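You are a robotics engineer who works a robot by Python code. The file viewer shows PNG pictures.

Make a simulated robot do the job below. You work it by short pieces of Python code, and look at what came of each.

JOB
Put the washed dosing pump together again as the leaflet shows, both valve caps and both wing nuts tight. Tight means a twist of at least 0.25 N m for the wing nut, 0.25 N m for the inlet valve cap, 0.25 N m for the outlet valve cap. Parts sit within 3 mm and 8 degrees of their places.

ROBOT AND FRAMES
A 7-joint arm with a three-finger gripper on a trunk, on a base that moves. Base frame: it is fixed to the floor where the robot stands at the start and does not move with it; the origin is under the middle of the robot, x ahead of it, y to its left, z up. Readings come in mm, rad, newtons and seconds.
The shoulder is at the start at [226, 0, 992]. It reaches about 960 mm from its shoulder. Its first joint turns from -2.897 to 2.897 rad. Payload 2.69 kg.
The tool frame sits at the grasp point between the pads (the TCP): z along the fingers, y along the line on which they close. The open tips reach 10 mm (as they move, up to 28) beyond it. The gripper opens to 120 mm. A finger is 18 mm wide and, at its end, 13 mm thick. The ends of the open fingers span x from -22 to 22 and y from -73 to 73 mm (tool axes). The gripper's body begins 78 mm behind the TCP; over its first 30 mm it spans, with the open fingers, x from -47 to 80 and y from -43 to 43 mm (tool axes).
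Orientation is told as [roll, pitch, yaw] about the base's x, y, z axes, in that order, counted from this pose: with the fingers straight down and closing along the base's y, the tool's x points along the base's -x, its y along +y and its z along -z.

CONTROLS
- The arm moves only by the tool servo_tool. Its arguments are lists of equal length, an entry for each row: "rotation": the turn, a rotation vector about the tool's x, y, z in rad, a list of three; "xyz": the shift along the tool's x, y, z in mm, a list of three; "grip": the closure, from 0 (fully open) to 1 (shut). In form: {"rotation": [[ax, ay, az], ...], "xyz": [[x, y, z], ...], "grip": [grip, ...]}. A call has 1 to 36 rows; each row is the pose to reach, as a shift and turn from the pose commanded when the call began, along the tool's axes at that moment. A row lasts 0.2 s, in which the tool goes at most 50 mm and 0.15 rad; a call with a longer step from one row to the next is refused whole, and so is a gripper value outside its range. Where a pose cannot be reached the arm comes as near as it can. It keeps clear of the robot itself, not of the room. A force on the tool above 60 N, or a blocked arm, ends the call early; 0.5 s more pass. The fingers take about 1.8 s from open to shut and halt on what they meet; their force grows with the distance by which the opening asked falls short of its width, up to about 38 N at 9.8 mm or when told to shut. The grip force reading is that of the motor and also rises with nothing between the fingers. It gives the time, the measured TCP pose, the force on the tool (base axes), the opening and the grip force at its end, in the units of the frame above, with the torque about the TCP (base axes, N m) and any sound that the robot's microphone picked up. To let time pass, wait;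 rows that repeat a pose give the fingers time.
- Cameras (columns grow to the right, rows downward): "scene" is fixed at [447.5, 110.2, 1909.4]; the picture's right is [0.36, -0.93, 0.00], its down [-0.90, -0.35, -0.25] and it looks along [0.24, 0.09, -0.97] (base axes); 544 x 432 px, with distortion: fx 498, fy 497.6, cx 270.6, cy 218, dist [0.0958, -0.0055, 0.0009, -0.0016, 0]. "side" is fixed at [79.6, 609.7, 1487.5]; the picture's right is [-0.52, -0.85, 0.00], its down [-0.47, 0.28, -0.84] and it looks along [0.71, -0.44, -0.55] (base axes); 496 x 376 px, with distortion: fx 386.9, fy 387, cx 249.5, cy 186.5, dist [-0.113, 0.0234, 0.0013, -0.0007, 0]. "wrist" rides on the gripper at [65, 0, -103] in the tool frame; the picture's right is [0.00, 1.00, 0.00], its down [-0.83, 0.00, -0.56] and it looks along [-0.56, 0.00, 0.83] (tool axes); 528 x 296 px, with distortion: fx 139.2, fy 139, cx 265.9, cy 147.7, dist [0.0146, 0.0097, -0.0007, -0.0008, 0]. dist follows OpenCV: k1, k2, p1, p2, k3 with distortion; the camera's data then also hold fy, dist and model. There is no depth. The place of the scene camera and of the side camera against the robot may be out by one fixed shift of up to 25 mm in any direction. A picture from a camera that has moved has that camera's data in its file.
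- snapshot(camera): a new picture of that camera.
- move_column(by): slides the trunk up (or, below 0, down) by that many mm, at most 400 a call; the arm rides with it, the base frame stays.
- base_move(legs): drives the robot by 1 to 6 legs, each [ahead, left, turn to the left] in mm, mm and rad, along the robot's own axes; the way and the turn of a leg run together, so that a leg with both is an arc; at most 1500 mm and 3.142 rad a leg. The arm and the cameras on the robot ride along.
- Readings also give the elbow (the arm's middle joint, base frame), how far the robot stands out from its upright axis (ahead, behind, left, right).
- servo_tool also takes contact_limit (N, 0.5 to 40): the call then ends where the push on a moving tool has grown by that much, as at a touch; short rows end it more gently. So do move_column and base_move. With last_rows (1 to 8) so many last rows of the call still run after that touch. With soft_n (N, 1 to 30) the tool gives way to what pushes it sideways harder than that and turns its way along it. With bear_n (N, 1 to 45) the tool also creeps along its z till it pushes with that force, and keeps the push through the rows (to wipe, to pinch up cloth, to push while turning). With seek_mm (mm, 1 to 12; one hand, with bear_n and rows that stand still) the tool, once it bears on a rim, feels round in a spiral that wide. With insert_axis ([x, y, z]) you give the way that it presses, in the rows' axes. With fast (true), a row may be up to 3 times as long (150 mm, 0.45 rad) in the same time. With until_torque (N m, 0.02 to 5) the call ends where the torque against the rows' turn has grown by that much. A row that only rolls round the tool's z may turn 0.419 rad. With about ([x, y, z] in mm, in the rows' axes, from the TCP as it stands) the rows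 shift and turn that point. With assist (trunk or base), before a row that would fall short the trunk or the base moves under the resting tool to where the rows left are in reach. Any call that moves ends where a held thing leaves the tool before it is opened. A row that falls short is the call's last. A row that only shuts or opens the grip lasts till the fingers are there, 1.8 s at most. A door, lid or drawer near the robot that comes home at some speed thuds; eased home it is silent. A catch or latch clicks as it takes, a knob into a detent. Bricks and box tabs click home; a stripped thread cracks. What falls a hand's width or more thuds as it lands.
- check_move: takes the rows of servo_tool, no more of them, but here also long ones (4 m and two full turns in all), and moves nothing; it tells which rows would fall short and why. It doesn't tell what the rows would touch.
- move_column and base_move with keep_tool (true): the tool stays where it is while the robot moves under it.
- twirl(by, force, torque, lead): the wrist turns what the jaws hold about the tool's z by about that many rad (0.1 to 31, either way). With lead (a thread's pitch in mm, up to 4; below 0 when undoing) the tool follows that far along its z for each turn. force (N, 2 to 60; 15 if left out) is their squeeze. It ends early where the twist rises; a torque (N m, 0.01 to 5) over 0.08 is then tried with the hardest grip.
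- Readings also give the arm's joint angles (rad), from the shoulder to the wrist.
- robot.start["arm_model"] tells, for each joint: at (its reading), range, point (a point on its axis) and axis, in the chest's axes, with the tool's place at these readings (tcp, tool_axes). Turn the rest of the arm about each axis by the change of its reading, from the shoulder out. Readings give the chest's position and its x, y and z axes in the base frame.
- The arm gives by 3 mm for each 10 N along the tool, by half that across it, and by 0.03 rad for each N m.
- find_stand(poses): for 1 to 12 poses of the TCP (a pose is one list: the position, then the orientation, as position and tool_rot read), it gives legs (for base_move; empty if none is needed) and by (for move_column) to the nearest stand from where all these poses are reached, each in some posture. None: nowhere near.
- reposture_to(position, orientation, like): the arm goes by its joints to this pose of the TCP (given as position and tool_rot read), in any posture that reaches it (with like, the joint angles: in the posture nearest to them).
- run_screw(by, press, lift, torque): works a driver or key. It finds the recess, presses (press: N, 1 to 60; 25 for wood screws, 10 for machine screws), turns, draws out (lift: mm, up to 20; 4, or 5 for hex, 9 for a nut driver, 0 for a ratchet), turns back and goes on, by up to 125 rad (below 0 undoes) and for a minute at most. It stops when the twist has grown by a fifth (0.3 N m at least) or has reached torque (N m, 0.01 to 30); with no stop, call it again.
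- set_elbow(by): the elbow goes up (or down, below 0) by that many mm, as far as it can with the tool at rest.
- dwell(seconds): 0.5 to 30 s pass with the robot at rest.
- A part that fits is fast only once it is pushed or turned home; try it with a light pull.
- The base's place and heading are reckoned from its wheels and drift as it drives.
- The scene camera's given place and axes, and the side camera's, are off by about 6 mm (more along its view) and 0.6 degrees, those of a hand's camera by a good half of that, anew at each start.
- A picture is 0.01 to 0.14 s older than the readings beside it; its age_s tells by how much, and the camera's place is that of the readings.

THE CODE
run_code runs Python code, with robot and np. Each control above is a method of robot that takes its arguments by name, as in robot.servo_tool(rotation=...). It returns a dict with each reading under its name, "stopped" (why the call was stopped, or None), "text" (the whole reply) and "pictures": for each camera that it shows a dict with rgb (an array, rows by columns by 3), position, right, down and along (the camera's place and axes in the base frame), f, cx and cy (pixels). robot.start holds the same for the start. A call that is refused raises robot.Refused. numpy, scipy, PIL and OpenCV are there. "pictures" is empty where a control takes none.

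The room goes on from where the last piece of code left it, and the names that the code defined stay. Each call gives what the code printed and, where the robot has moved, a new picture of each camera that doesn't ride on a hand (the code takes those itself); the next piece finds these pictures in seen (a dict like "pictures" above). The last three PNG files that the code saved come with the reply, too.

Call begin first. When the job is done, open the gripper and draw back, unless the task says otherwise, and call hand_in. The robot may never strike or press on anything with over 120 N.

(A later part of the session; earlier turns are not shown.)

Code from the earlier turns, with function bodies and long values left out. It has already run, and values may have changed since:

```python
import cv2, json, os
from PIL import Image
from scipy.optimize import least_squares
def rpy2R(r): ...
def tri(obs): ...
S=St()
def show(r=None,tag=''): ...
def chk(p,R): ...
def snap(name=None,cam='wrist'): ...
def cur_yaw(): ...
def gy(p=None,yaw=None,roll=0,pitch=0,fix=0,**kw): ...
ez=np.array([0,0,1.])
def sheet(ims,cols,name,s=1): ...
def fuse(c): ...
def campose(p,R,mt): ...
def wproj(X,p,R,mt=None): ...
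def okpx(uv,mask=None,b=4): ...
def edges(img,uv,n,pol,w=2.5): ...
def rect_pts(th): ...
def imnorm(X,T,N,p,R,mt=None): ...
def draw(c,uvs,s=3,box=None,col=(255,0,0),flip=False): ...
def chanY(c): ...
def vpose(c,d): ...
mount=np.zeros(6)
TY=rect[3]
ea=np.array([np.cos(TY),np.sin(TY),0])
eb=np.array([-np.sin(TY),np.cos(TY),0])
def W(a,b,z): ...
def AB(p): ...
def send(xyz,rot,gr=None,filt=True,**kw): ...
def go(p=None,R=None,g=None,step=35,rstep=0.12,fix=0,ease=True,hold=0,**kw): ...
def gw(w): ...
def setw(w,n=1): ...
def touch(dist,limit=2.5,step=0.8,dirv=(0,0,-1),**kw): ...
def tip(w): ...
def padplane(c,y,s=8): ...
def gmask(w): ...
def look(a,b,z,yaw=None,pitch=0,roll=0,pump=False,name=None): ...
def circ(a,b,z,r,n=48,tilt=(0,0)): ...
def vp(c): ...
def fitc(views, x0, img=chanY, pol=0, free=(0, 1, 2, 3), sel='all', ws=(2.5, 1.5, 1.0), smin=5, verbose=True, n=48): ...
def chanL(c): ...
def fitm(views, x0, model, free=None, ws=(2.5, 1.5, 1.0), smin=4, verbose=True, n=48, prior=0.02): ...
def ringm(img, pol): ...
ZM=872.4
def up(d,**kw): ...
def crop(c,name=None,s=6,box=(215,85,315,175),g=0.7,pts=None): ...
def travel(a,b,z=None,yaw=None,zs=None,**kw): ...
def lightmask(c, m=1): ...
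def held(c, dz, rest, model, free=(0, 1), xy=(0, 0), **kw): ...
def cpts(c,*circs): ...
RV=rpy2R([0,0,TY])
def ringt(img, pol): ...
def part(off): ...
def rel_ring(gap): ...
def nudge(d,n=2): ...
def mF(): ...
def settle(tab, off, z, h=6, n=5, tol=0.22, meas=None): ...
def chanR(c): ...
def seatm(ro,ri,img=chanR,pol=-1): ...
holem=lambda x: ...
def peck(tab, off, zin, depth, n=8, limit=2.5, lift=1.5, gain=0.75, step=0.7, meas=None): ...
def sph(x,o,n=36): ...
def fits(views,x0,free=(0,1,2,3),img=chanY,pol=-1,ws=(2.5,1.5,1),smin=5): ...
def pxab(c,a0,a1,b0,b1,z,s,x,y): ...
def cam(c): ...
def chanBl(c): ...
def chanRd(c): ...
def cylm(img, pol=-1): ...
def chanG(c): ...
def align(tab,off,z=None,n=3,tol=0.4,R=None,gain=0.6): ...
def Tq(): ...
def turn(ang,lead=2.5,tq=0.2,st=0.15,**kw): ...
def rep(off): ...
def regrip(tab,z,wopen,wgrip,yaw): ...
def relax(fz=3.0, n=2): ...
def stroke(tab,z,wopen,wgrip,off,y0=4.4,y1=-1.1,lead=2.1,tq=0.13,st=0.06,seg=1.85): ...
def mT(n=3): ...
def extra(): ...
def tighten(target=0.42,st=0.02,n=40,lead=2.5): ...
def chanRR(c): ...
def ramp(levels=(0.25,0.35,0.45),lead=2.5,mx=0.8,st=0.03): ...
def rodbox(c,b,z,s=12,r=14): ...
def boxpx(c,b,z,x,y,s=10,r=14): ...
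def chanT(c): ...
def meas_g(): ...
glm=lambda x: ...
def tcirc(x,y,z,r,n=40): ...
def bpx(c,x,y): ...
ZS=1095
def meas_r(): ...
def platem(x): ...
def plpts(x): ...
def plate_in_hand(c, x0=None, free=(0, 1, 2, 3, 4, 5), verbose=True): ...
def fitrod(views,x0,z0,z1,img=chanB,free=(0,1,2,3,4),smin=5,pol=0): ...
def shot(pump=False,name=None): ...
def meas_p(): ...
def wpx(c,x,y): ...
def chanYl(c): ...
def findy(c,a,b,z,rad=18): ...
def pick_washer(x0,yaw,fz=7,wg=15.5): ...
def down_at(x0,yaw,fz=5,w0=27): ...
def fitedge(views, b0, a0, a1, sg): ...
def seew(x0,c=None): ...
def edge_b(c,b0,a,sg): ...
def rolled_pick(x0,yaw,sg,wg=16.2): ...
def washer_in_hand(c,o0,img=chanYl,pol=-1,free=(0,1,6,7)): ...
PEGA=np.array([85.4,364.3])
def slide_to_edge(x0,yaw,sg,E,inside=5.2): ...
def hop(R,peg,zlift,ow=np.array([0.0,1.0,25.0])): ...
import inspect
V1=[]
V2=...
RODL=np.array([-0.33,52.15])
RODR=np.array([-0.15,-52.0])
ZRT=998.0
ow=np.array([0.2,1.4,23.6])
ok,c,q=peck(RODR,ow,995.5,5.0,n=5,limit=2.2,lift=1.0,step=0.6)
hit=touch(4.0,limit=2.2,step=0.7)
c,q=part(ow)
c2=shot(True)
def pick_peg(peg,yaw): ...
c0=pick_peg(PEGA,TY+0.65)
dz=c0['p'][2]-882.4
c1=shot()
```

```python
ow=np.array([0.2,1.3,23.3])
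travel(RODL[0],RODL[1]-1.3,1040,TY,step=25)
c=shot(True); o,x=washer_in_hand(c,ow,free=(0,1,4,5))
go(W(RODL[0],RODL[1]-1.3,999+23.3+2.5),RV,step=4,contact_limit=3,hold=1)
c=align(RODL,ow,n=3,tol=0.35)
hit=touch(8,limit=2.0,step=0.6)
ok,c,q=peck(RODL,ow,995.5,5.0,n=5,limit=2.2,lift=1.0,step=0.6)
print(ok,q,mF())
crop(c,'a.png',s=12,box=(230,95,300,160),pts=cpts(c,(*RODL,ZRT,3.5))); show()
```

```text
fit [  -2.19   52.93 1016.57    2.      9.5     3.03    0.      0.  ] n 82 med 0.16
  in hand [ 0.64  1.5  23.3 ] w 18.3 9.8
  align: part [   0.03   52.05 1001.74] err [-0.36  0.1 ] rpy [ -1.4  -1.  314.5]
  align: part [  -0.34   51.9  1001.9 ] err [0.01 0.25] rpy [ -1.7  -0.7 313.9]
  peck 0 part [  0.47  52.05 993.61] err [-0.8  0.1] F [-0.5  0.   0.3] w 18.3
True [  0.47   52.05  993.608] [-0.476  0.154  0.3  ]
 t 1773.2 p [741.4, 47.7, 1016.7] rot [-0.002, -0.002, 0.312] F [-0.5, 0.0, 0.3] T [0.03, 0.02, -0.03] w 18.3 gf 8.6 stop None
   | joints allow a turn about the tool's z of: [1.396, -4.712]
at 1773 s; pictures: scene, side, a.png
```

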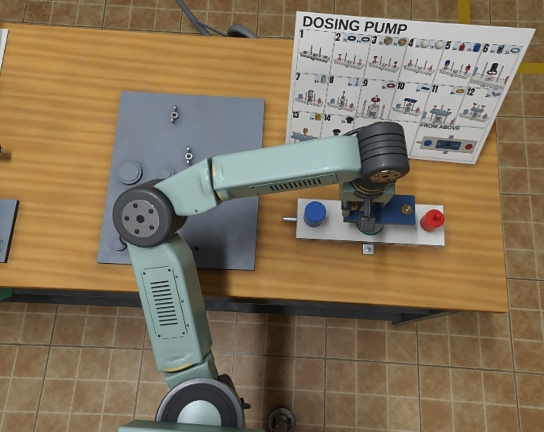

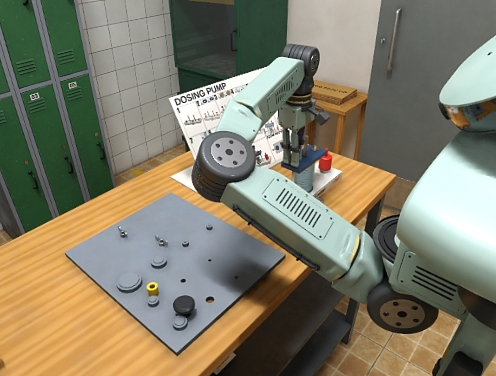

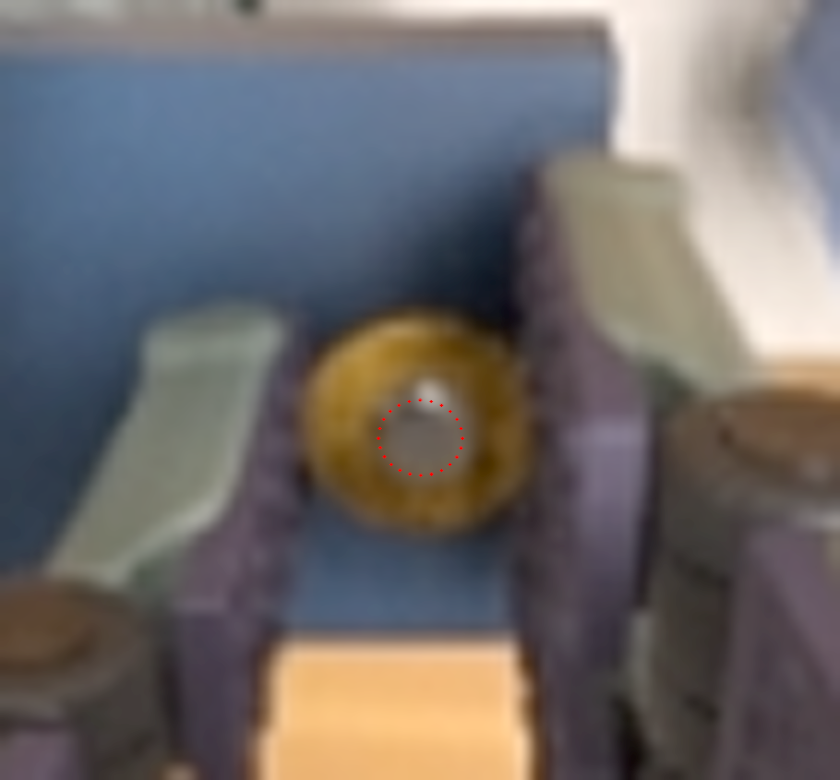

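```python
nudge((-0.3,0,0),1)
hit=touch(4.0,limit=2.2,step=0.7); c,q=part(ow); print(hit,q,mF(),AB(c['p']))
setw(26); c1=shot(True); up(30,step=6); c2=shot(True)
c2['mask']=lightmask(c2); x=fitm([c2],[*RODL,984.5,2,10.0,3.4],lambda x:ringm(chanYl,-1)(x)[:2],free=(0,1,4),ws=(3,2,1))
sheet([crop(c,s=10,box=(230,90,300,160),pts=cpts(c,(*RODL,986.5,10))) for c in (c1,c2)],2,'a.png')
travel(128,397,None,TY+0.4); setw(70)
VN=[]
for (a,b,z,yw) in [(128,397,925,TY+0.3),(128,397,925,TY+1.57),(128,397,925,TY+2.4),(128,397,925,TY+3.14)]:
    if not VN: gy(W(a,b,960),yw)
    VN.append(look(a,b,z,yw))
sheet([crop(c,s=10,box=(230,90,300,160)) for c in VN],2,'b.png'); show()
```

```text
False [ -1.543  52.144 990.076] [-0.093 -0.285  0.5  ] [  -1.378   50.897 1013.379]
fit [  0.55  52.   984.5    2.    10.46   3.4 ] n 51 med 0.17
 t 1794.9 p [755.7, 417.1, 926.5] rot [0.0, 0.003, -2.828] F [0.3, 0.4, 0.6] T [-0.03, -0.03, 0.02] w 69.9 gf 0.0 stop None
   | joints allow a turn about the tool's z of: [3.665, -2.443]
at 1795 s; pictures: scene, side, a.png, b.png
```

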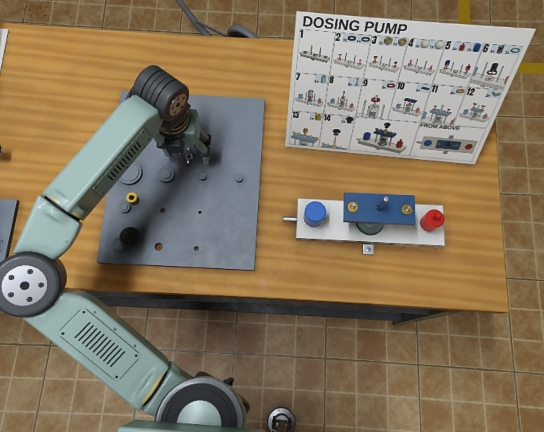

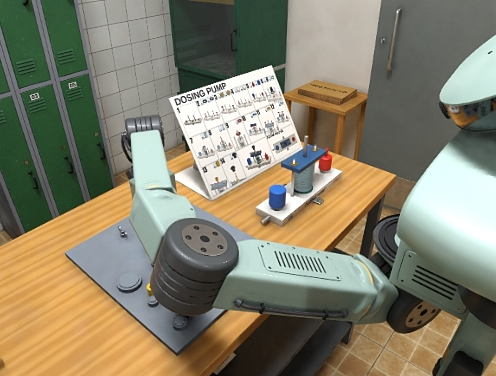

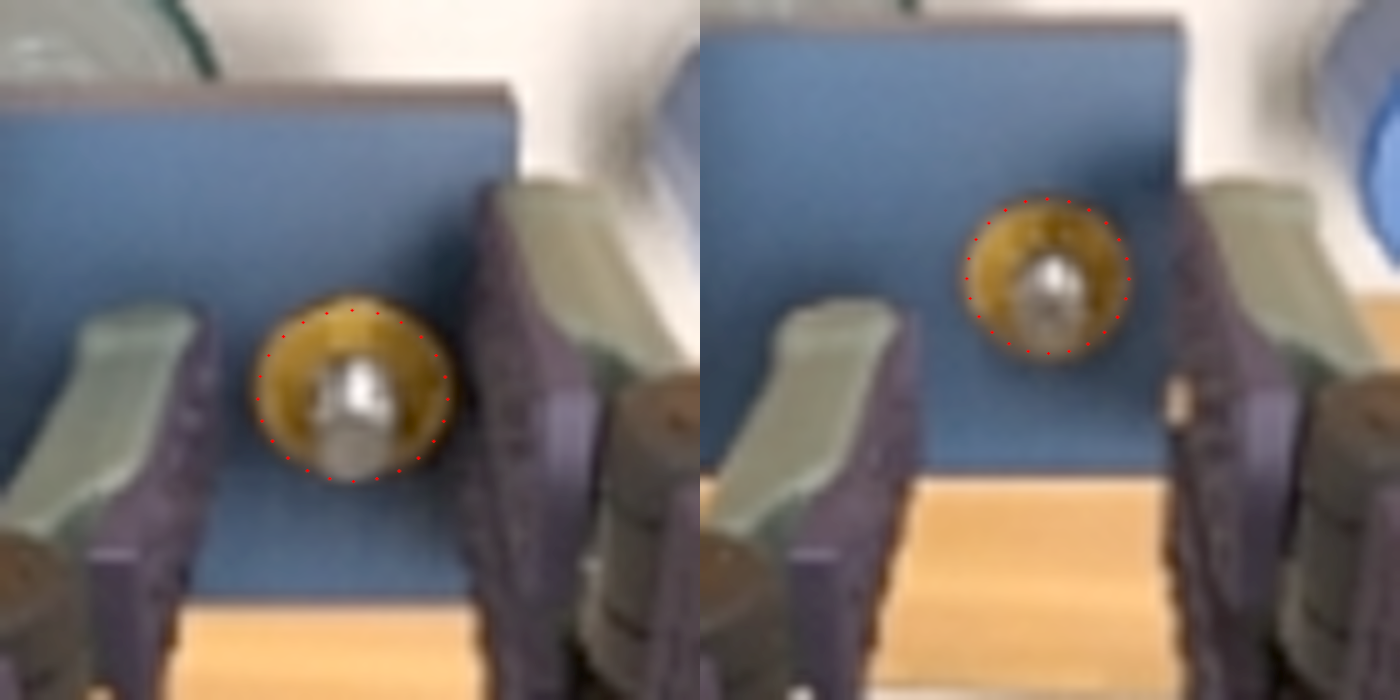

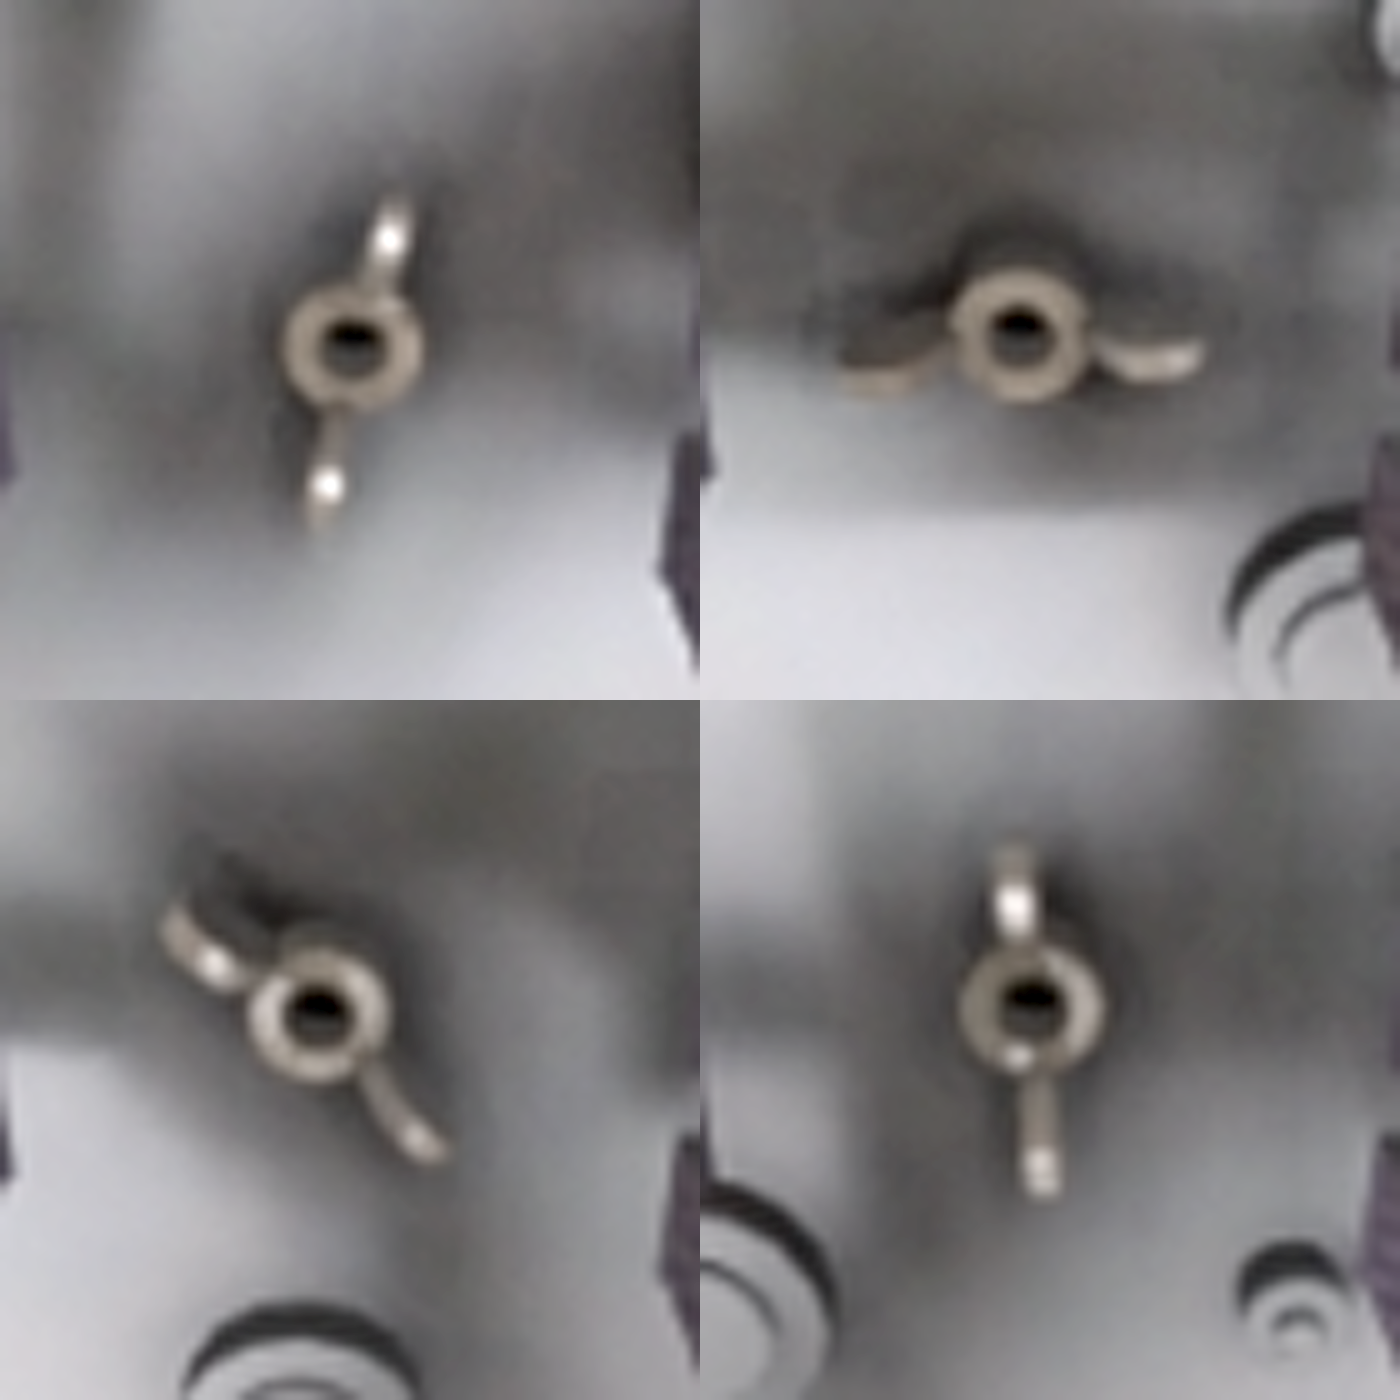

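```python
for c in VN: c['mask']=lightmask(c)
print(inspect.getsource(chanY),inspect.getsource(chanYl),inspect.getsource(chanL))
pts=[(265.3,124.7),(261.8,123.6),(261.9,121.3),(263.2,120.8)]
Pn,e=tri([(cam(c),np.array(u)-0.5) for c,u in zip(VN,pts)]); print(AB(Pn),e)
q=AB(Pn)
xn=fitm(VN,[q[0],q[1],q[2],7.5,3.8],lambda x:[(x[0],x[1],x[2],x[3],'all',-1,chanRR),(x[0],x[1],x[2],x[4],'all',1,chanRR)],ws=(2,1.5,1))
# wing tips
t1=[(269.8,109.5),(280.3,125.0),(274.6,136.3),(264.3,139.7)]; t2=[(261.6,142.8),(244.0,128.0),(246.6,110.6),(261.5,104.5)]
for t in (t1,t2):
    Pn,e=tri([(cam(c),np.array(u)-0.5) for c,u in zip(VN,t)]); print(AB(Pn),e)
print(chk(W(128,397-50,915),[0,0.5,TY+1.57]))
```

```text
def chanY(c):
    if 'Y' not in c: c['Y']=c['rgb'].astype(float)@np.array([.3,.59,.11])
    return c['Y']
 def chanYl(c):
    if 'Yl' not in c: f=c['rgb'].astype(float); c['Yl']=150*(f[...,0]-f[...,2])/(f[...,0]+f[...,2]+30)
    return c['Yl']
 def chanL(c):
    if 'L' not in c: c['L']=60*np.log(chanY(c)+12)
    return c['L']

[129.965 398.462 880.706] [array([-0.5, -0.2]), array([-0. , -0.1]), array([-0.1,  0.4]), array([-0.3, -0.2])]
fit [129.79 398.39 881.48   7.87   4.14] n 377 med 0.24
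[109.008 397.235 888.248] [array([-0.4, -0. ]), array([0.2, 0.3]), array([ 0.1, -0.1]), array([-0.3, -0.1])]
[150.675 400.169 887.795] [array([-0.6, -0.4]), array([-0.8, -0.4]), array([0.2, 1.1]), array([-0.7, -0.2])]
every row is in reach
at 1795 s; pictures: scene, side
```

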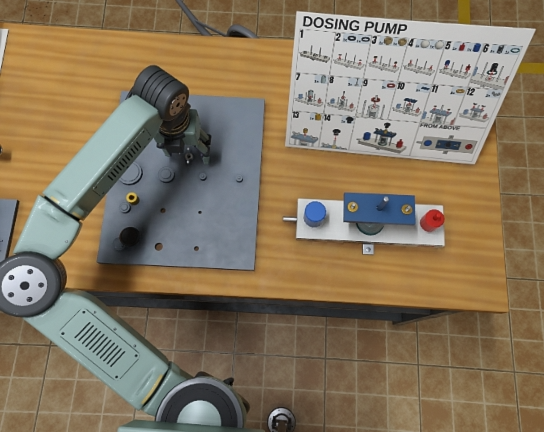

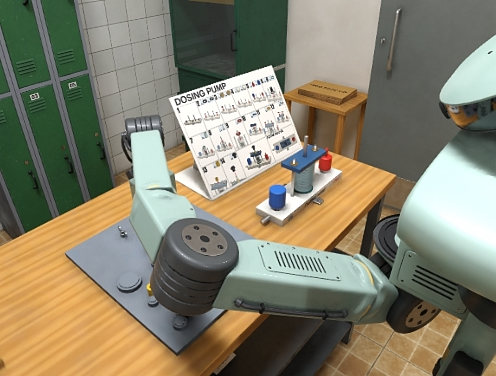

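```python
gy(W(130,398,945),TY+1.65)
print(chk(W(130,395,927),[0,-0.7,TY+1.65]))
cs=look(130,395,927,TY+1.65,pitch=-0.7)
gy(W(130,398,945),TY+1.65)
p,R=vp(cs)
def sideview(c,ctr,ang,h=(-28,28),zz=(868,900),s=16):
    p,R=vp(c); d=np.cos(ang)*ea+np.sin(ang)*eb
    zs,us=np.meshgrid(np.arange(zz[1],zz[0],-1/s),np.arange(h[0],h[1],1/s),indexing='ij')
    X=W(ctr[0],ctr[1],0)+us[...,None]*d+zs[...,None]*ez
    uv=wproj(X.reshape(-1,3),p,R).reshape(us.shape+(2,)).astype(np.float32)
    im=cv2.remap(c['rgb'],uv[...,0],uv[...,1],cv2.INTER_CUBIC); im=(255*(im/255.)**0.7).astype(np.uint8)
    for z in range(int(zz[0]),int(zz[1])):
        if z%5==0: y=int((zz[1]-z)*s); cv2.line(im,(0,y),(30,y),(255,0,0),1); cv2.putText(im,str(z),(32,y+4),0,0.4,(255,0,0))
    for u in range(h[0],h[1]):
        if u%5==0: x=int((u-h[0])*s); cv2.line(im,(x,0),(x,20),(255,0,0),1); cv2.putText(im,str(u),(x+2,32),0,0.4,(255,0,0))
    return im
Image.fromarray(sideview(cs,xn,0.07)).save('a.png')
crop(cs,'b.png',s=6,box=(200,80,330,190))
```

```text
every row is in reach
at 1804 s; pictures: scene, side, a.png, b.png
```

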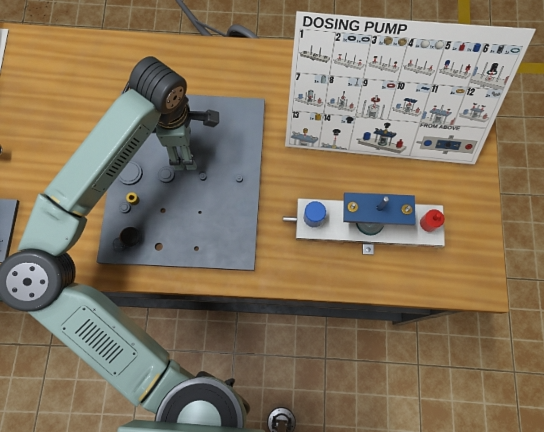

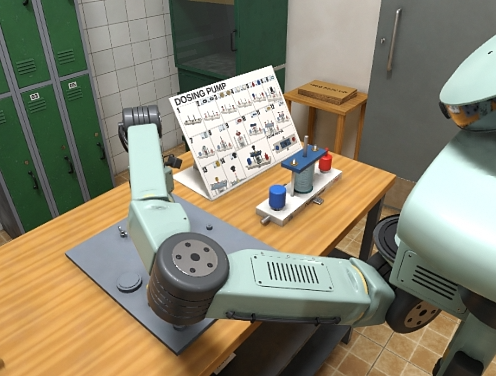

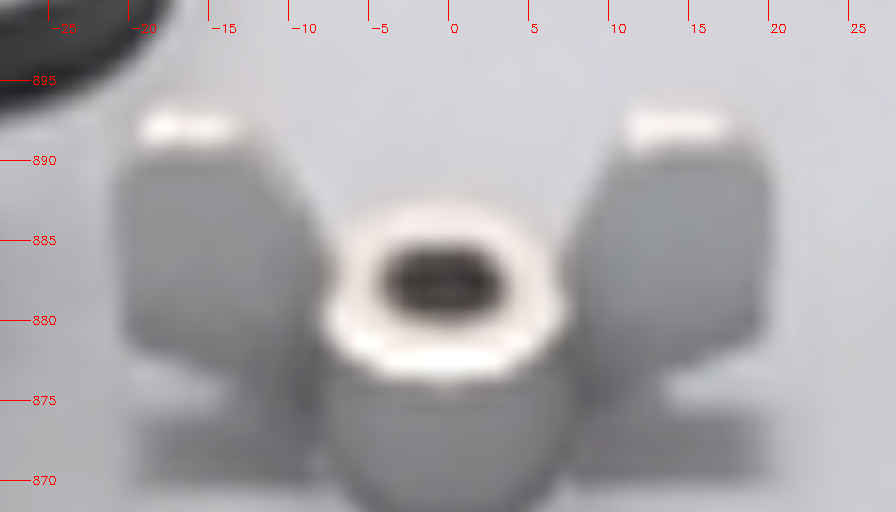

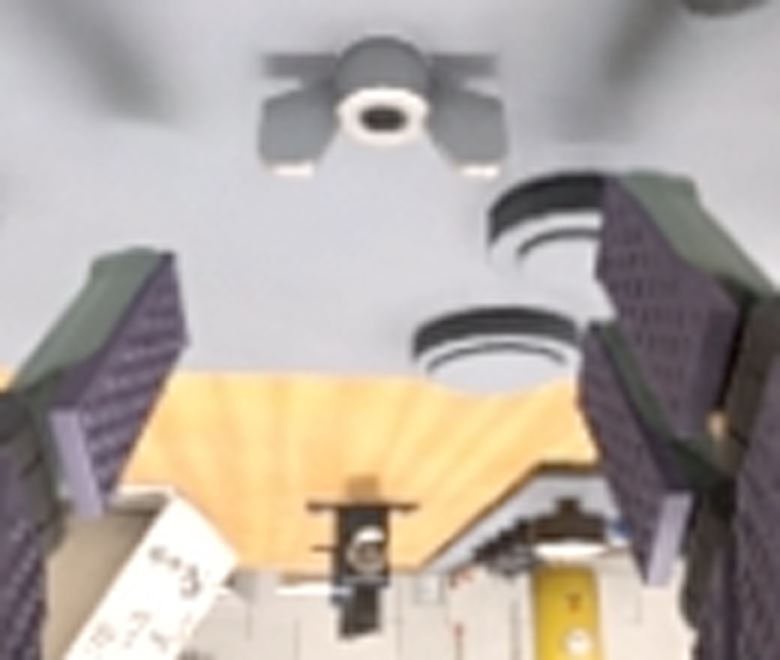

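```python
HN=9.6
hubm=lambda x:[(x[0],x[1],x[2],x[3],'all',-1,chanRR),(x[0],x[1],x[2],x[4],'all',1,chanRR)]
def see_nut(c,x0,z,free=(0,1,3,4),ws=(2,1.5,1)):
    c2=dict(c); c2['mask']=lightmask(c,0); return fitm([c2],[x0[0],x0[1],z,7.9,4.1],hubm,free=free,ws=ws)
def pick_nut(xn,yaw):
    R=rpy2R([0,0,yaw]); d=AB(W(0,0,0)+R@np.array([0,0.7,0]))[:2]
    setw(26); gy(W(xn[0]-d[0],xn[1]-d[1],935),yaw,fix=1)
    go(W(xn[0]-d[0],xn[1]-d[1],905),R,step=4,contact_limit=3,hold=1); assert not S.r['stopped']
    c=shot(); x=see_nut(c,xn,ZM+HN); o=c['Rr'].T@(W(*x[:3])-c['p']); print('off',o)
    e=c['Rr']@np.array([o[0],o[1]-0.7,0])
    if np.linalg.norm(e)>0.6: nudge((0.8*e@ea,0.8*e@eb,0),1)
    hit=touch(8,limit=2.2,step=0.6); c=shot(); print(hit,'tcp',AB(c['p']),mF())
    return c
c=pick_nut(xn,TY+0.07)
crop(c,'a.png',s=10,box=(230,90,300,160)); show()
```

```text
fit [130.28 399.16 882.     8.07   4.19] n 95 med 0.1
off [-0.788  2.321 22.596]
True tcp [129.58  399.32  899.616] [ 0.666 -0.216  1.4  ]
 t 1815.6 p [756.3, 419.3, 899.6] rot [0.0, 0.002, 0.385] F [0.7, 0.0, 1.4] T [0.02, 0.0, -0.03] w 26.0 gf 0.0 stop stopped in row 11: the force on the tool changed by as much as was asked; the commanded pose now lies on the row's line, as far along as the tool got
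   | joints allow a turn about the tool's z of: [0.524, -5.585]
   | stopped in row 11: the force on the tool changed by as much as was asked; the commanded pose now lies on the row's line, as far along as the tool got
at 1816 s; pictures: scene, side, a.png
```

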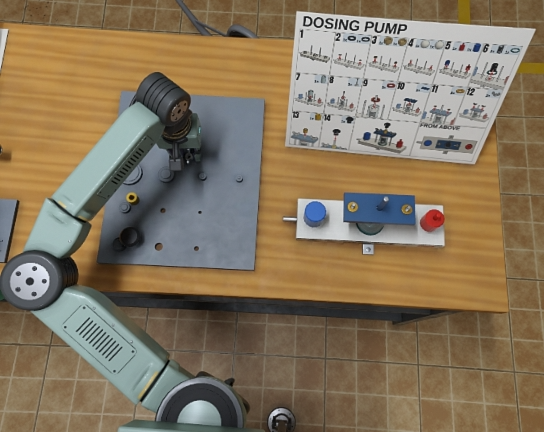

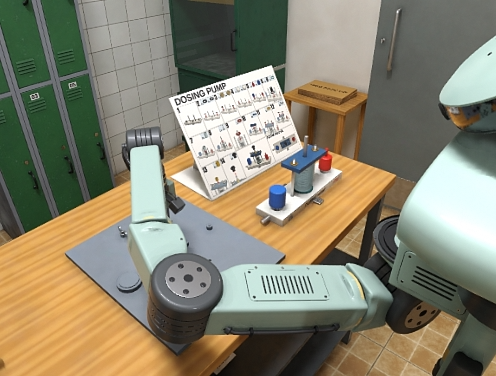

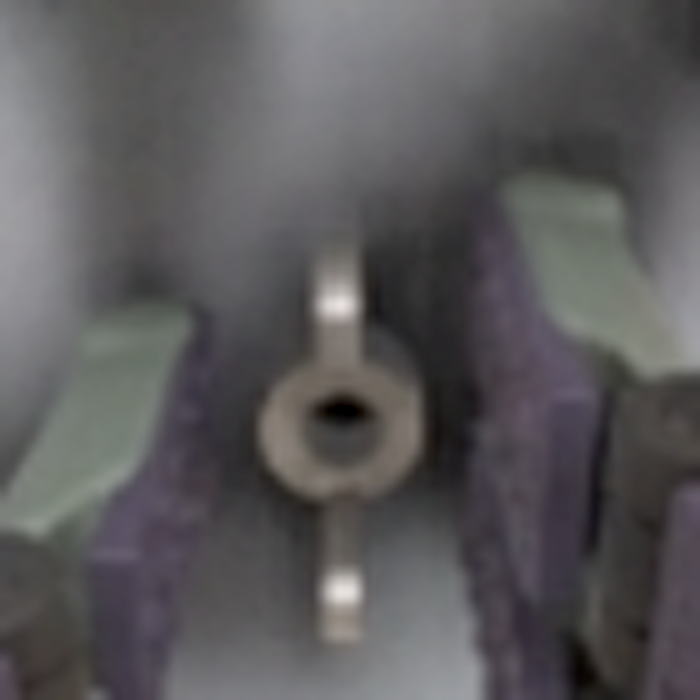

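```python
x=see_nut(c,xn,ZM+HN); o=c['Rr'].T@(W(*x[:3])-c['p']); print('off',o)
e=c['Rr']@np.array([o[0],o[1]-1.2,0])
nudge((0.8*e@ea,0.8*e@eb,1.2),1)
setw(19,2); setw(11.5,2); print(S.r['gripper_width'],S.r['gripper_force'],mF())
c0=shot(); dz=c0['p'][2]-ZM; print('dz',dz)
def nut_in_hand(c,dz):
    q=AB(c['p']+c['Rr']@np.array([0,1.2,dz-HN])); x=see_nut(c,q,q[2]); o=c['Rr'].T@(W(*x[:3])-c['p'])+[0,0,HN]; print('  nut in hand',o.round(2)); return o
nut_in_hand(c0,dz)
up(12,step=3); c1=shot(); on=nut_in_hand(c1,dz)
sheet([crop(c,s=10,box=(230,90,300,160)) for c in(c0,c1)],2,'a.png'); show()
```

```text
fit [129.72 399.88 882.     8.04   4.17] n 93 med 0.09
off [-0.208  0.549 17.616]
14.4 11.0 [ 0.049 -0.237 -0.05 ]
dz 28.332657450724014
fit [129.2  400.44 882.     8.09   4.  ] n 63 med 0.21
  nut in hand [ 0.87  1.7  28.33]
fit [127.54 400.97 894.27   9.14   2.68] n 46 med 0.09
  nut in hand [ 2.38  1.49 28.34]
 t 1819.6 p [756.7, 420.1, 912.7] rot [-0.002, 0.002, 0.385] F [0.4, -0.7, -0.9] T [0.0, 0.01, 0.05] w 14.4 gf 10.8 stop None
   | joints allow a turn about the tool's z of: [0.524, -5.585]
at 1820 s; pictures: scene, side, a.png
```

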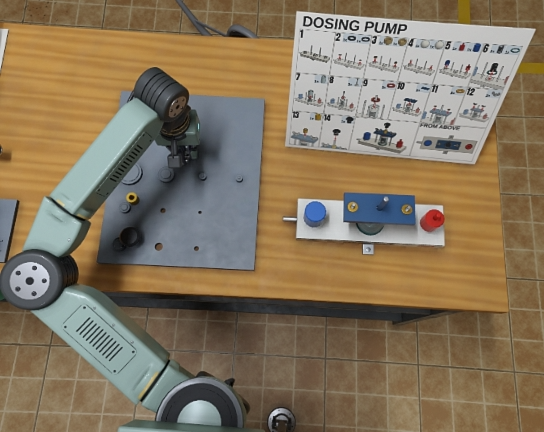

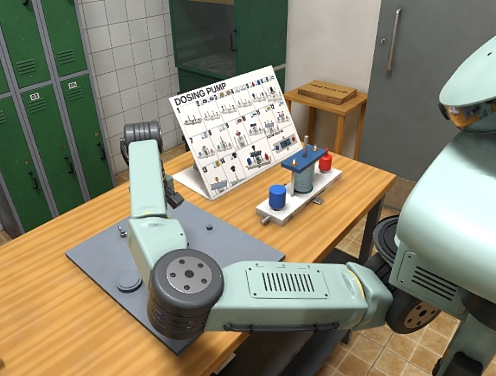

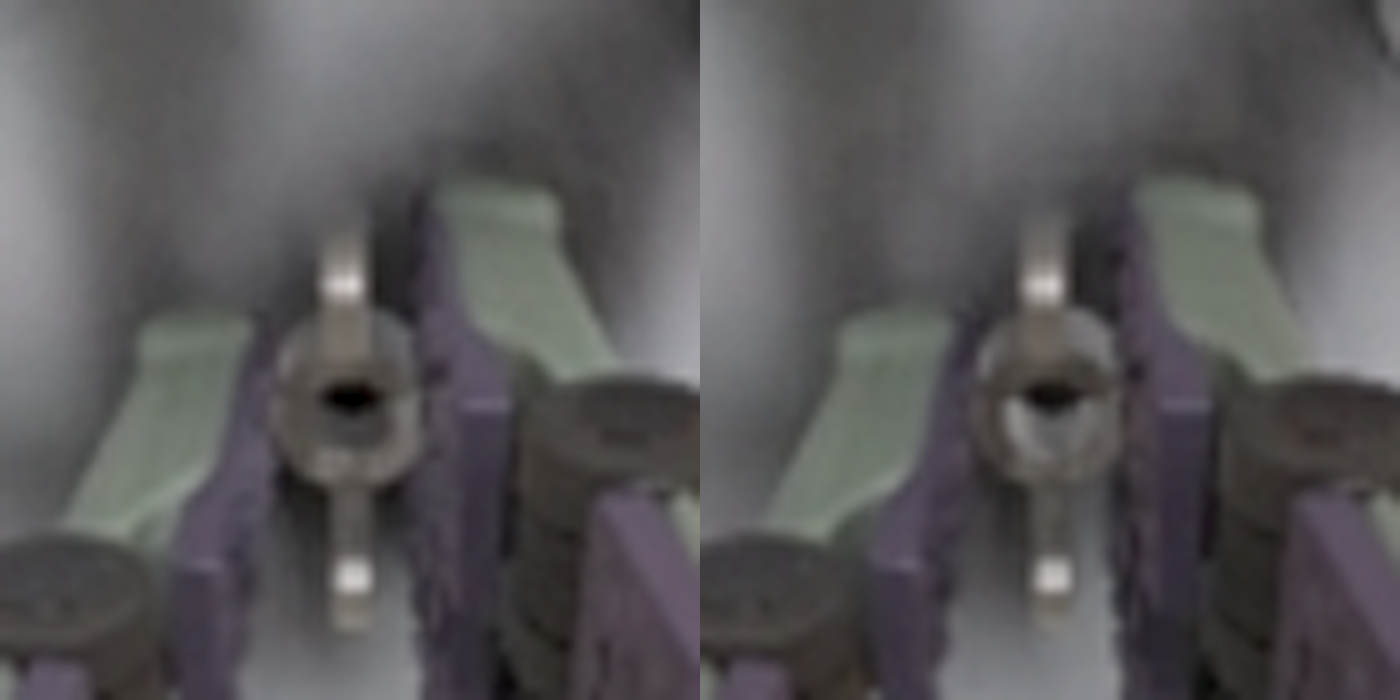

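```python
on=np.array([0.2,1.5,28.3])
def over(tab,off,zpart,yaw):
    R=rpy2R([0,0,yaw]); return W(tab[0],tab[1],zpart)-R@off
travel(RODR[0],RODR[1],None,TY+0.07,step=25)
Y0=TY+4.3
gy(over(RODR,on,ZS-28,Y0),Y0)
r=go(over(RODR,on,1020,Y0),[0,0,Y0],step=8,contact_limit=4,hold=1); print(r['stopped'])
c1=shot(True)
r=go(over(RODR,on,1002,Y0),[0,0,Y0],step=4,contact_limit=3,hold=1); print(r['stopped'])
c=align(RODR,on,n=3,tol=0.35)
sheet([crop(cc,s=10,box=(230,90,300,160),pts=cpts(cc,(*RODR,999,3.5),(*RODR,986.5,10))) for cc in(c1,c)],2,'a.png')
Image.fromarray(cv2.resize(c['rgb'],None,fx=2.5,fy=2.5,interpolation=cv2.INTER_CUBIC)).save('c.png'); show()
```

```text
None
None
  align: part [  -0.31  -52.11 1001.86] err [0.16 0.11] rpy [    0.5     1.6 -1661.1]
 t 1843.7 p [771.1, -50.6, 1030.2] rot [0.001, 0.001, -1.663] F [0.4, 0.5, 0.1] T [-0.01, 0.01, -0.03] w 14.4 gf 10.5 stop None
   | joints allow a turn about the tool's z of: [5.585, -0.349]
at 1844 s; pictures: scene, side, a.png, c.png
```

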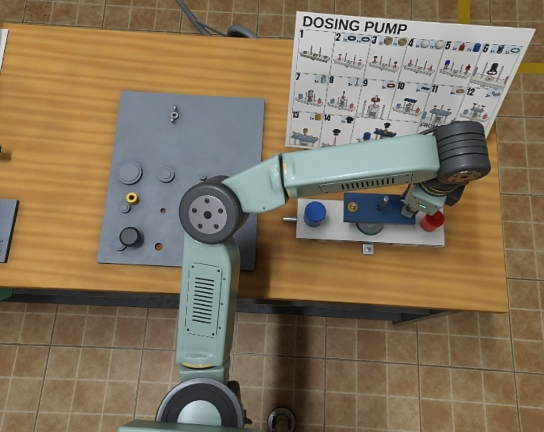

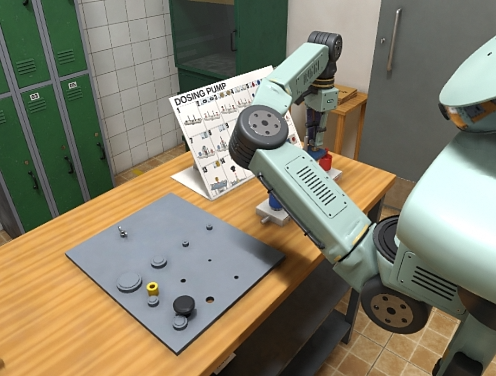

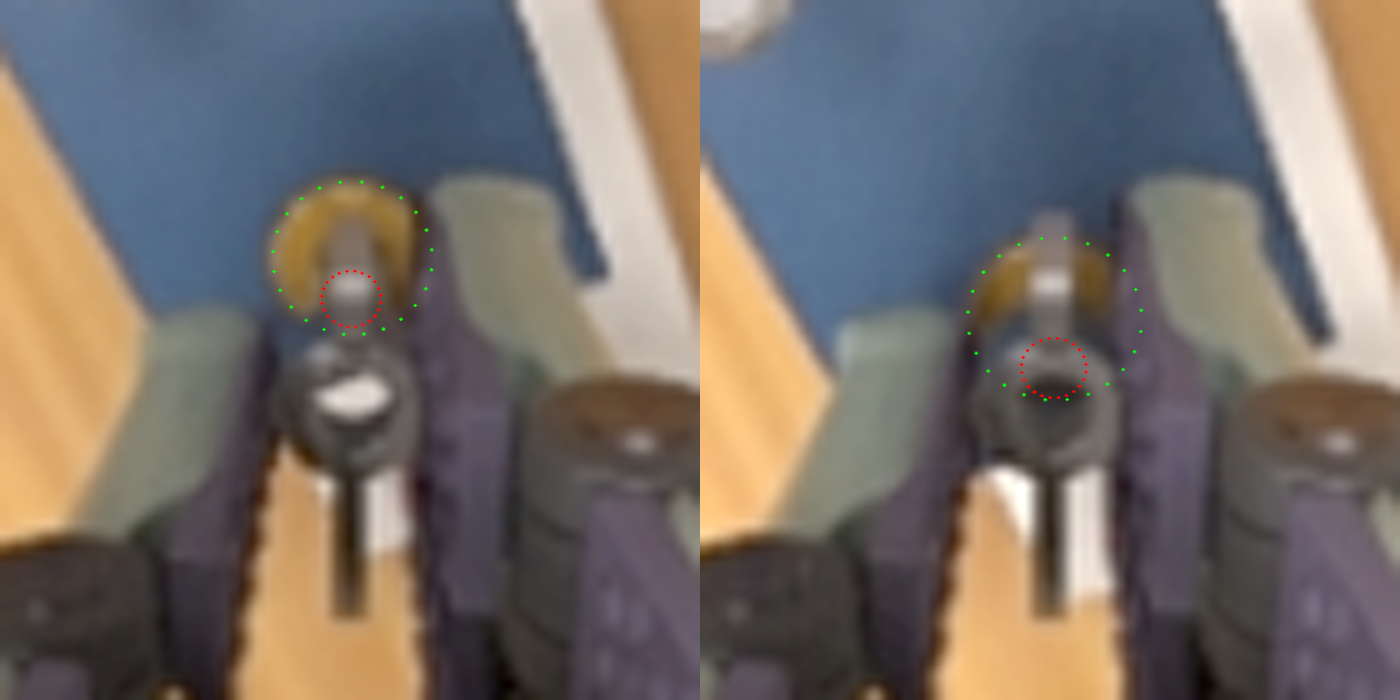

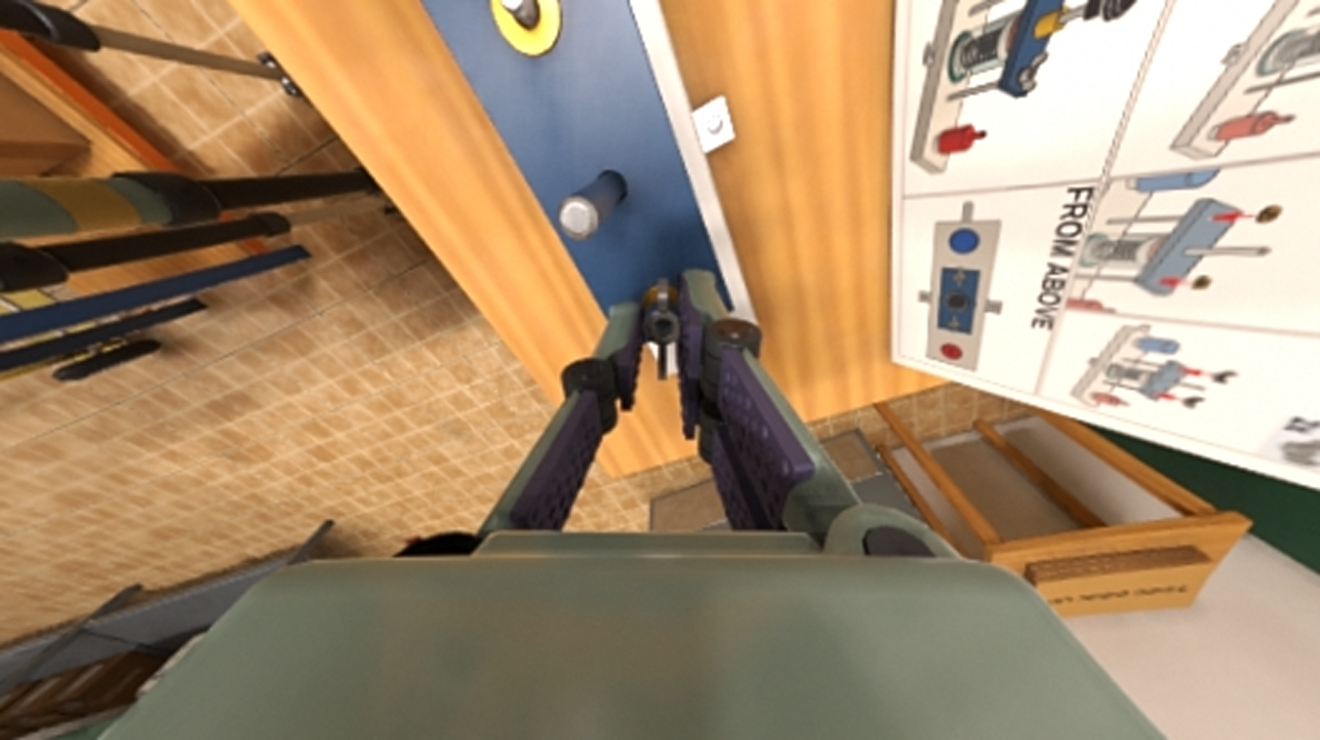

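```python
def pl_meas(c,p,R,w,th,mask):
    X,T,N=rect_pts(th); uv,n=imnorm(X,T,N,p,R)
    m_,s=edges(chanBl(c),uv,n,-1,w); o,_=campose(p,R,mount)
    ok=okpx(uv,mask)&(s>10)&~(((o-X)*N).sum(1)>-2)
    return np.where(ok)[0],m_[ok],n[ok]
def pl_meas(c,p,R,w,th,mask):
    X,T,N=rect_pts(th); uv,n=imnorm(X,T,N,p,R)
    m_,s=edges(chanRR(c),uv,n,1,w); o,_=campose(p,R,mount)
    ok=okpx(uv,mask)&(s>20)&~(((o-X)*N).sum(1)>-2)
    return np.where(ok)[0],m_[ok],n[ok]
def fitplate(V,th0,free=(0,1,3,4,5)):
    th=np.array(th0,float); free=list(free)
    for w in(3,1.5,1):
        ms=[pl_meas(c,*vp(c),w,th,c['mask']) for c in V]
        def f(y):
            t=th.copy(); t[free]=y; X=rect_pts(t)[0]
            return np.concatenate([((wproj(X[k],*vp(c))-m_)*n).sum(1) for c,(k,m_,n) in zip(V,ms) if len(k)])
        s=least_squares(f,th[free],loss='soft_l1',f_scale=0.25,x_scale=np.array([1,1,1,.01,1,1])[free]); th[free]=s.x
    print('plate',AB(th[:3]).round(2),(th[3]-TY).round(4),th[4:].round(2),len(s.fun),np.median(np.abs(s.fun)).round(2)); return th
th0=[*W(0,0,984.5),TY,136,58]
prect=fitplate(V1+V2,th0); _=fitplate(V1+V2,th0,free=range(6)); _=fitplate(V1,prect,free=(0,1,3)); _=fitplate(V2,prect,free=(0,1,3))
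def locp(c,verbose=False):
    c['p0'],c['R0']=fuse(c); d=np.zeros(6); mask=c['mask']
    for w in (3,1.5):
        k,m_,n=pl_meas(c,*vpose(c,d),w,prect,mask); X=rect_pts(prect)[0][k]
        f=lambda d: np.r_[((wproj(X,*vpose(c,d))-m_)*n).sum(1)/0.35,d[:3]/0.45,d[3:]/0.0011]
        s=least_squares(f,d,loss='soft_l1',x_scale=[1,1,1,.002,.002,.002]); d=s.x
    c['p'],c['Rr']=vpose(c,d)
    if verbose: print('locp n',len(k),'d',d[:3].round(2),(d[3:]*1000).round(1),'sd',np.sqrt(np.diag(np.linalg.inv(s.jac.T@s.jac)))[:3].round(2))
for cc in [c1,c]+V2:
    a_=AB(cc['p']); c_=dict(cc); locp(c_,True); print(a_,AB(c_['p']))
p,R=vp(c); Image.fromarray(draw(c,[wproj(rect_pts(prect)[0],p,R)],5,(150,0,330,180))).save('a.png')
```

```text
plate [  1.45   0.4  984.5 ] 0.0016 [135.61  54.97] 237 0.16
plate [ -2.08   0.38 983.88] 0.0018 [136.09  62.64] 242 0.15
plate [  1.28   0.47 984.5 ] 0.0046 [135.61  54.97] 132 0.13
plate [  1.64   0.31 984.5 ] -0.0011 [135.61  54.97] 104 0.13
locp n 40 d [ 1.02 -2.22 -8.18] [-0.6 -0.4 -0.5] sd [0.19 0.53 0.39]
[  -1.619  -52.442 1047.93 ] [  -1.736  -54.839 1039.721]
locp n 34 d [-0.01 -0.   -7.57] [-0.4 -0.2 -0.5] sd [0.17 0.43 0.33]
[  -1.797  -51.738 1030.154] [  -1.925  -51.739 1022.66 ]
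locp n 30 d [ 0.16 -0.06 -0.12] [-0.1 -0.1 -0.1] sd [0.2  0.15 0.26]
[   0.854  -52.363 1045.839] [   0.35   -52.189 1045.685]
locp n 27 d [0.36 0.47 0.33] [ 0.2 -0.2  0.1] sd [0.28 0.17 0.27]
[ -24.511  -53.289 1044.834] [ -23.718  -53.009 1044.855]
locp n 11 d [0.22 0.07 0.1 ] [ 0.  -0.1 -0. ] sd [0.28 0.44 0.43]
[   0.844  -52.436 1045.182] [   0.893  -53.261 1045.351]
locp n 36 d [-0.92 -0.2  -0.12] [-0.1  0.1  0.1] sd [0.17 0.14 0.2 ]
[  -0.258  -52.692 1045.024] [  -0.613  -52.725 1045.064]
at 1844 s; pictures: a.png
```

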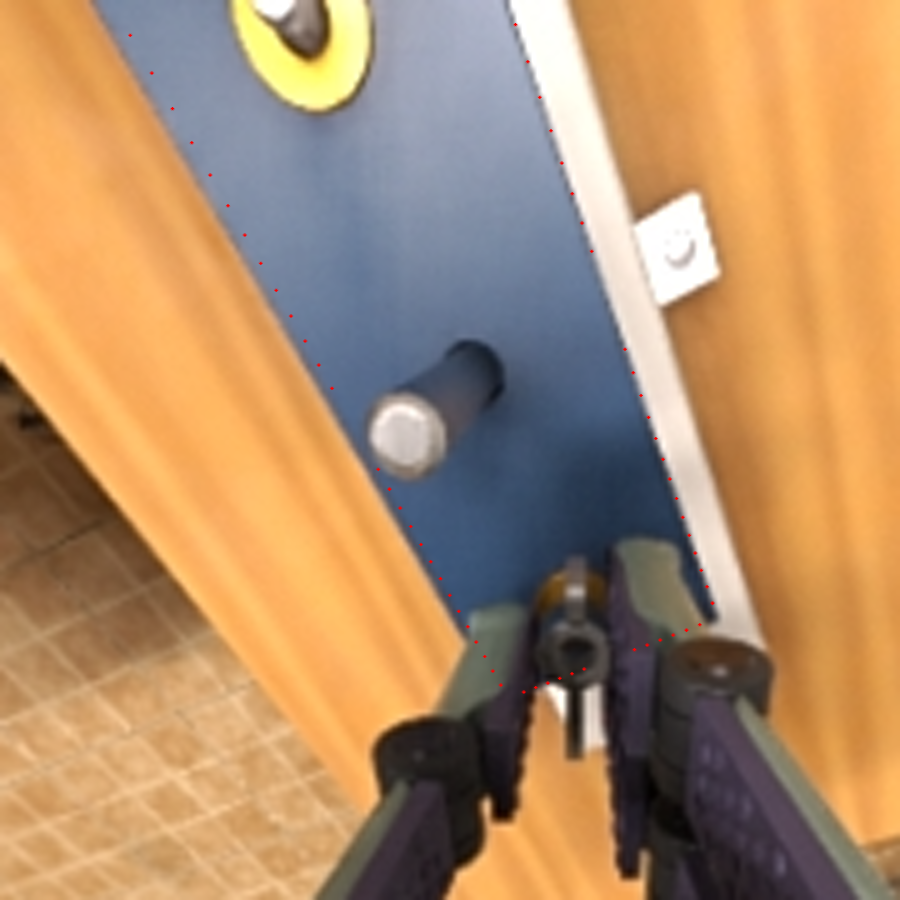

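```python
prect=fitplate(V1+V2+[c1,c],[*W(0,0.4,984.5),TY,135.8,58])
for cc in [c1,c]+V2:
    a_=AB(cc['p']); c_=dict(cc); locp(c_,True); print(a_,AB(c_['p']))
def shotp():
    c=snap(); c['mask']=gmask(c['w']); locp(c); return c
def partp(off=None):
    c=shotp(); return c,AB(c['p']+c['Rr']@(on if off is None else off))
c,q=partp(); print(q)
hit=touch(10,limit=2.2,step=0.6); c,q=partp(); print(hit,q,mF())
crop(c,'a.png',s=10,box=(230,90,300,160),pts=cpts(c,(*RODR,999,3.5),(*RODR,986.5,10))); show()
```

```text
plate [  0.17   0.39 984.5 ] 0.0024 [135.62  57.81] 315 0.18
locp n 42 d [ 0.13  0.4  -0.39] [-0.1 -0.2 -0.2] sd [0.15 0.35 0.33]
[  -1.619  -52.442 1047.93 ] [  -1.771  -52.078 1047.512]
locp n 38 d [-0.13  0.36 -0.33] [-0.2 -0.1 -0.3] sd [0.18 0.48 0.28]
[  -1.797  -51.738 1030.154] [  -1.925  -51.354 1029.904]
locp n 30 d [ 0.28 -0.04 -0.07] [-0.2 -0.1 -0. ] sd [0.21 0.15 0.25]
[   0.854  -52.363 1045.839] [   0.468  -52.201 1045.732]
locp n 26 d [0.53 0.49 0.32] [ 0.1 -0.2  0.1] sd [0.29 0.17 0.28]
[ -24.511  -53.289 1044.834] [ -23.547  -53.039 1044.848]
locp n 11 d [0.36 0.09 0.14] [ 0.1 -0.1 -0. ] sd [0.3  0.45 0.46]
[   0.844  -52.436 1045.182] [   1.031  -53.276 1045.394]
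locp n 36 d [-0.79 -0.18 -0.11] [-0.2  0.1  0.3] sd [0.17 0.14 0.2 ]
[  -0.258  -52.692 1045.024] [  -0.477  -52.744 1045.072]
[  -0.446  -51.738 1001.584]
True [ -0.466 -51.951 993.48 ] [ 0.195 -0.694 -0.3  ]
 t 1847.2 p [770.5, -50.7, 1022.8] rot [0.001, 0.001, -1.663] F [0.4, -0.6, -0.3] T [0.0, 0.01, -0.01] w 14.4 gf 11.5 stop stopped in row 15: the force on the tool changed by as much as was asked; the commanded pose now lies on the row's line, as far along as the tool got
   | joints allow a turn about the tool's z of: [5.585, -0.349]
   | stopped in row 15: the force on the tool changed by as much as was asked; the commanded pose now lies on the row's line, as far along as the tool got
at 1847 s; pictures: scene, side, a.png
```

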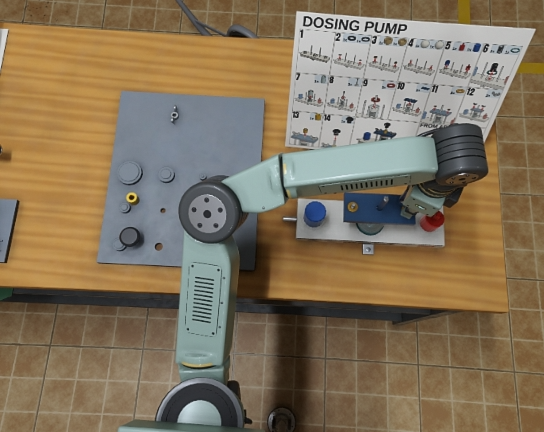

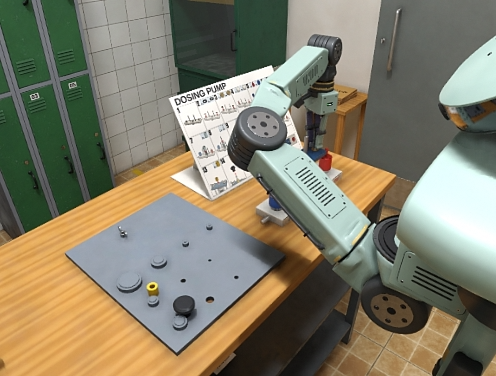

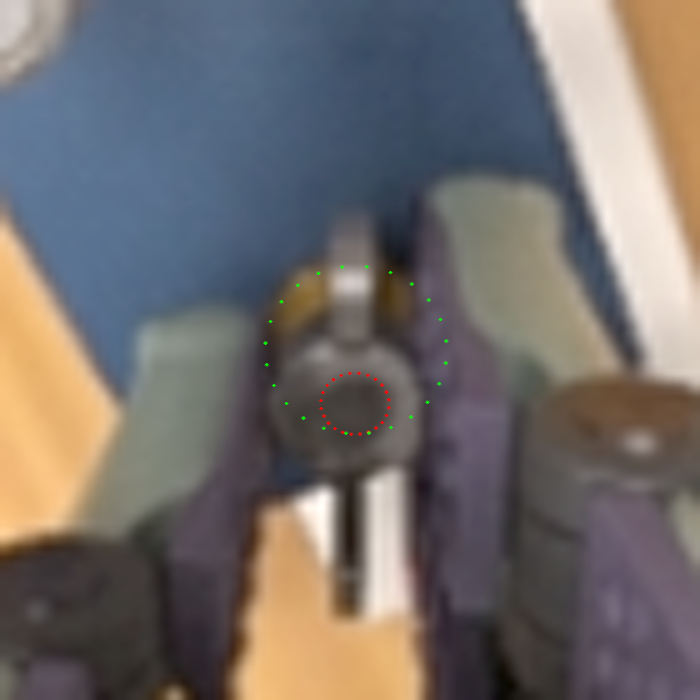

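```python
hit=touch(3,limit=3.5,step=0.4); c,q=partp(); print(hit,q,mF(),extra())
send([[0,0,0]]*3,[[0,0,0]]*3,filt=False); print(mF(),Tq())
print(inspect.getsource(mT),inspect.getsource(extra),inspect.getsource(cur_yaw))
```

```text
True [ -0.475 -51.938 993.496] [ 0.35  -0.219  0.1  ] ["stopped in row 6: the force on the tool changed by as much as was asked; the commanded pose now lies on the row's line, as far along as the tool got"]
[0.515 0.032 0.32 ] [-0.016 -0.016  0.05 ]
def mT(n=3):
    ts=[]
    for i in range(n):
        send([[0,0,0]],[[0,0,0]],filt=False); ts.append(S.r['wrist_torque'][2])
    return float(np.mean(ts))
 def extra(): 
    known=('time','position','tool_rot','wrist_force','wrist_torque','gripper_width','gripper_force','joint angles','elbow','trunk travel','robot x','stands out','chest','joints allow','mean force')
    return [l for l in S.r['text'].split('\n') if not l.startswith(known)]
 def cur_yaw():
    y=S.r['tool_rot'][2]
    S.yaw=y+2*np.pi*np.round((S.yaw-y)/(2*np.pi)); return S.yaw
at 1850 s; pictures: scene, side
```

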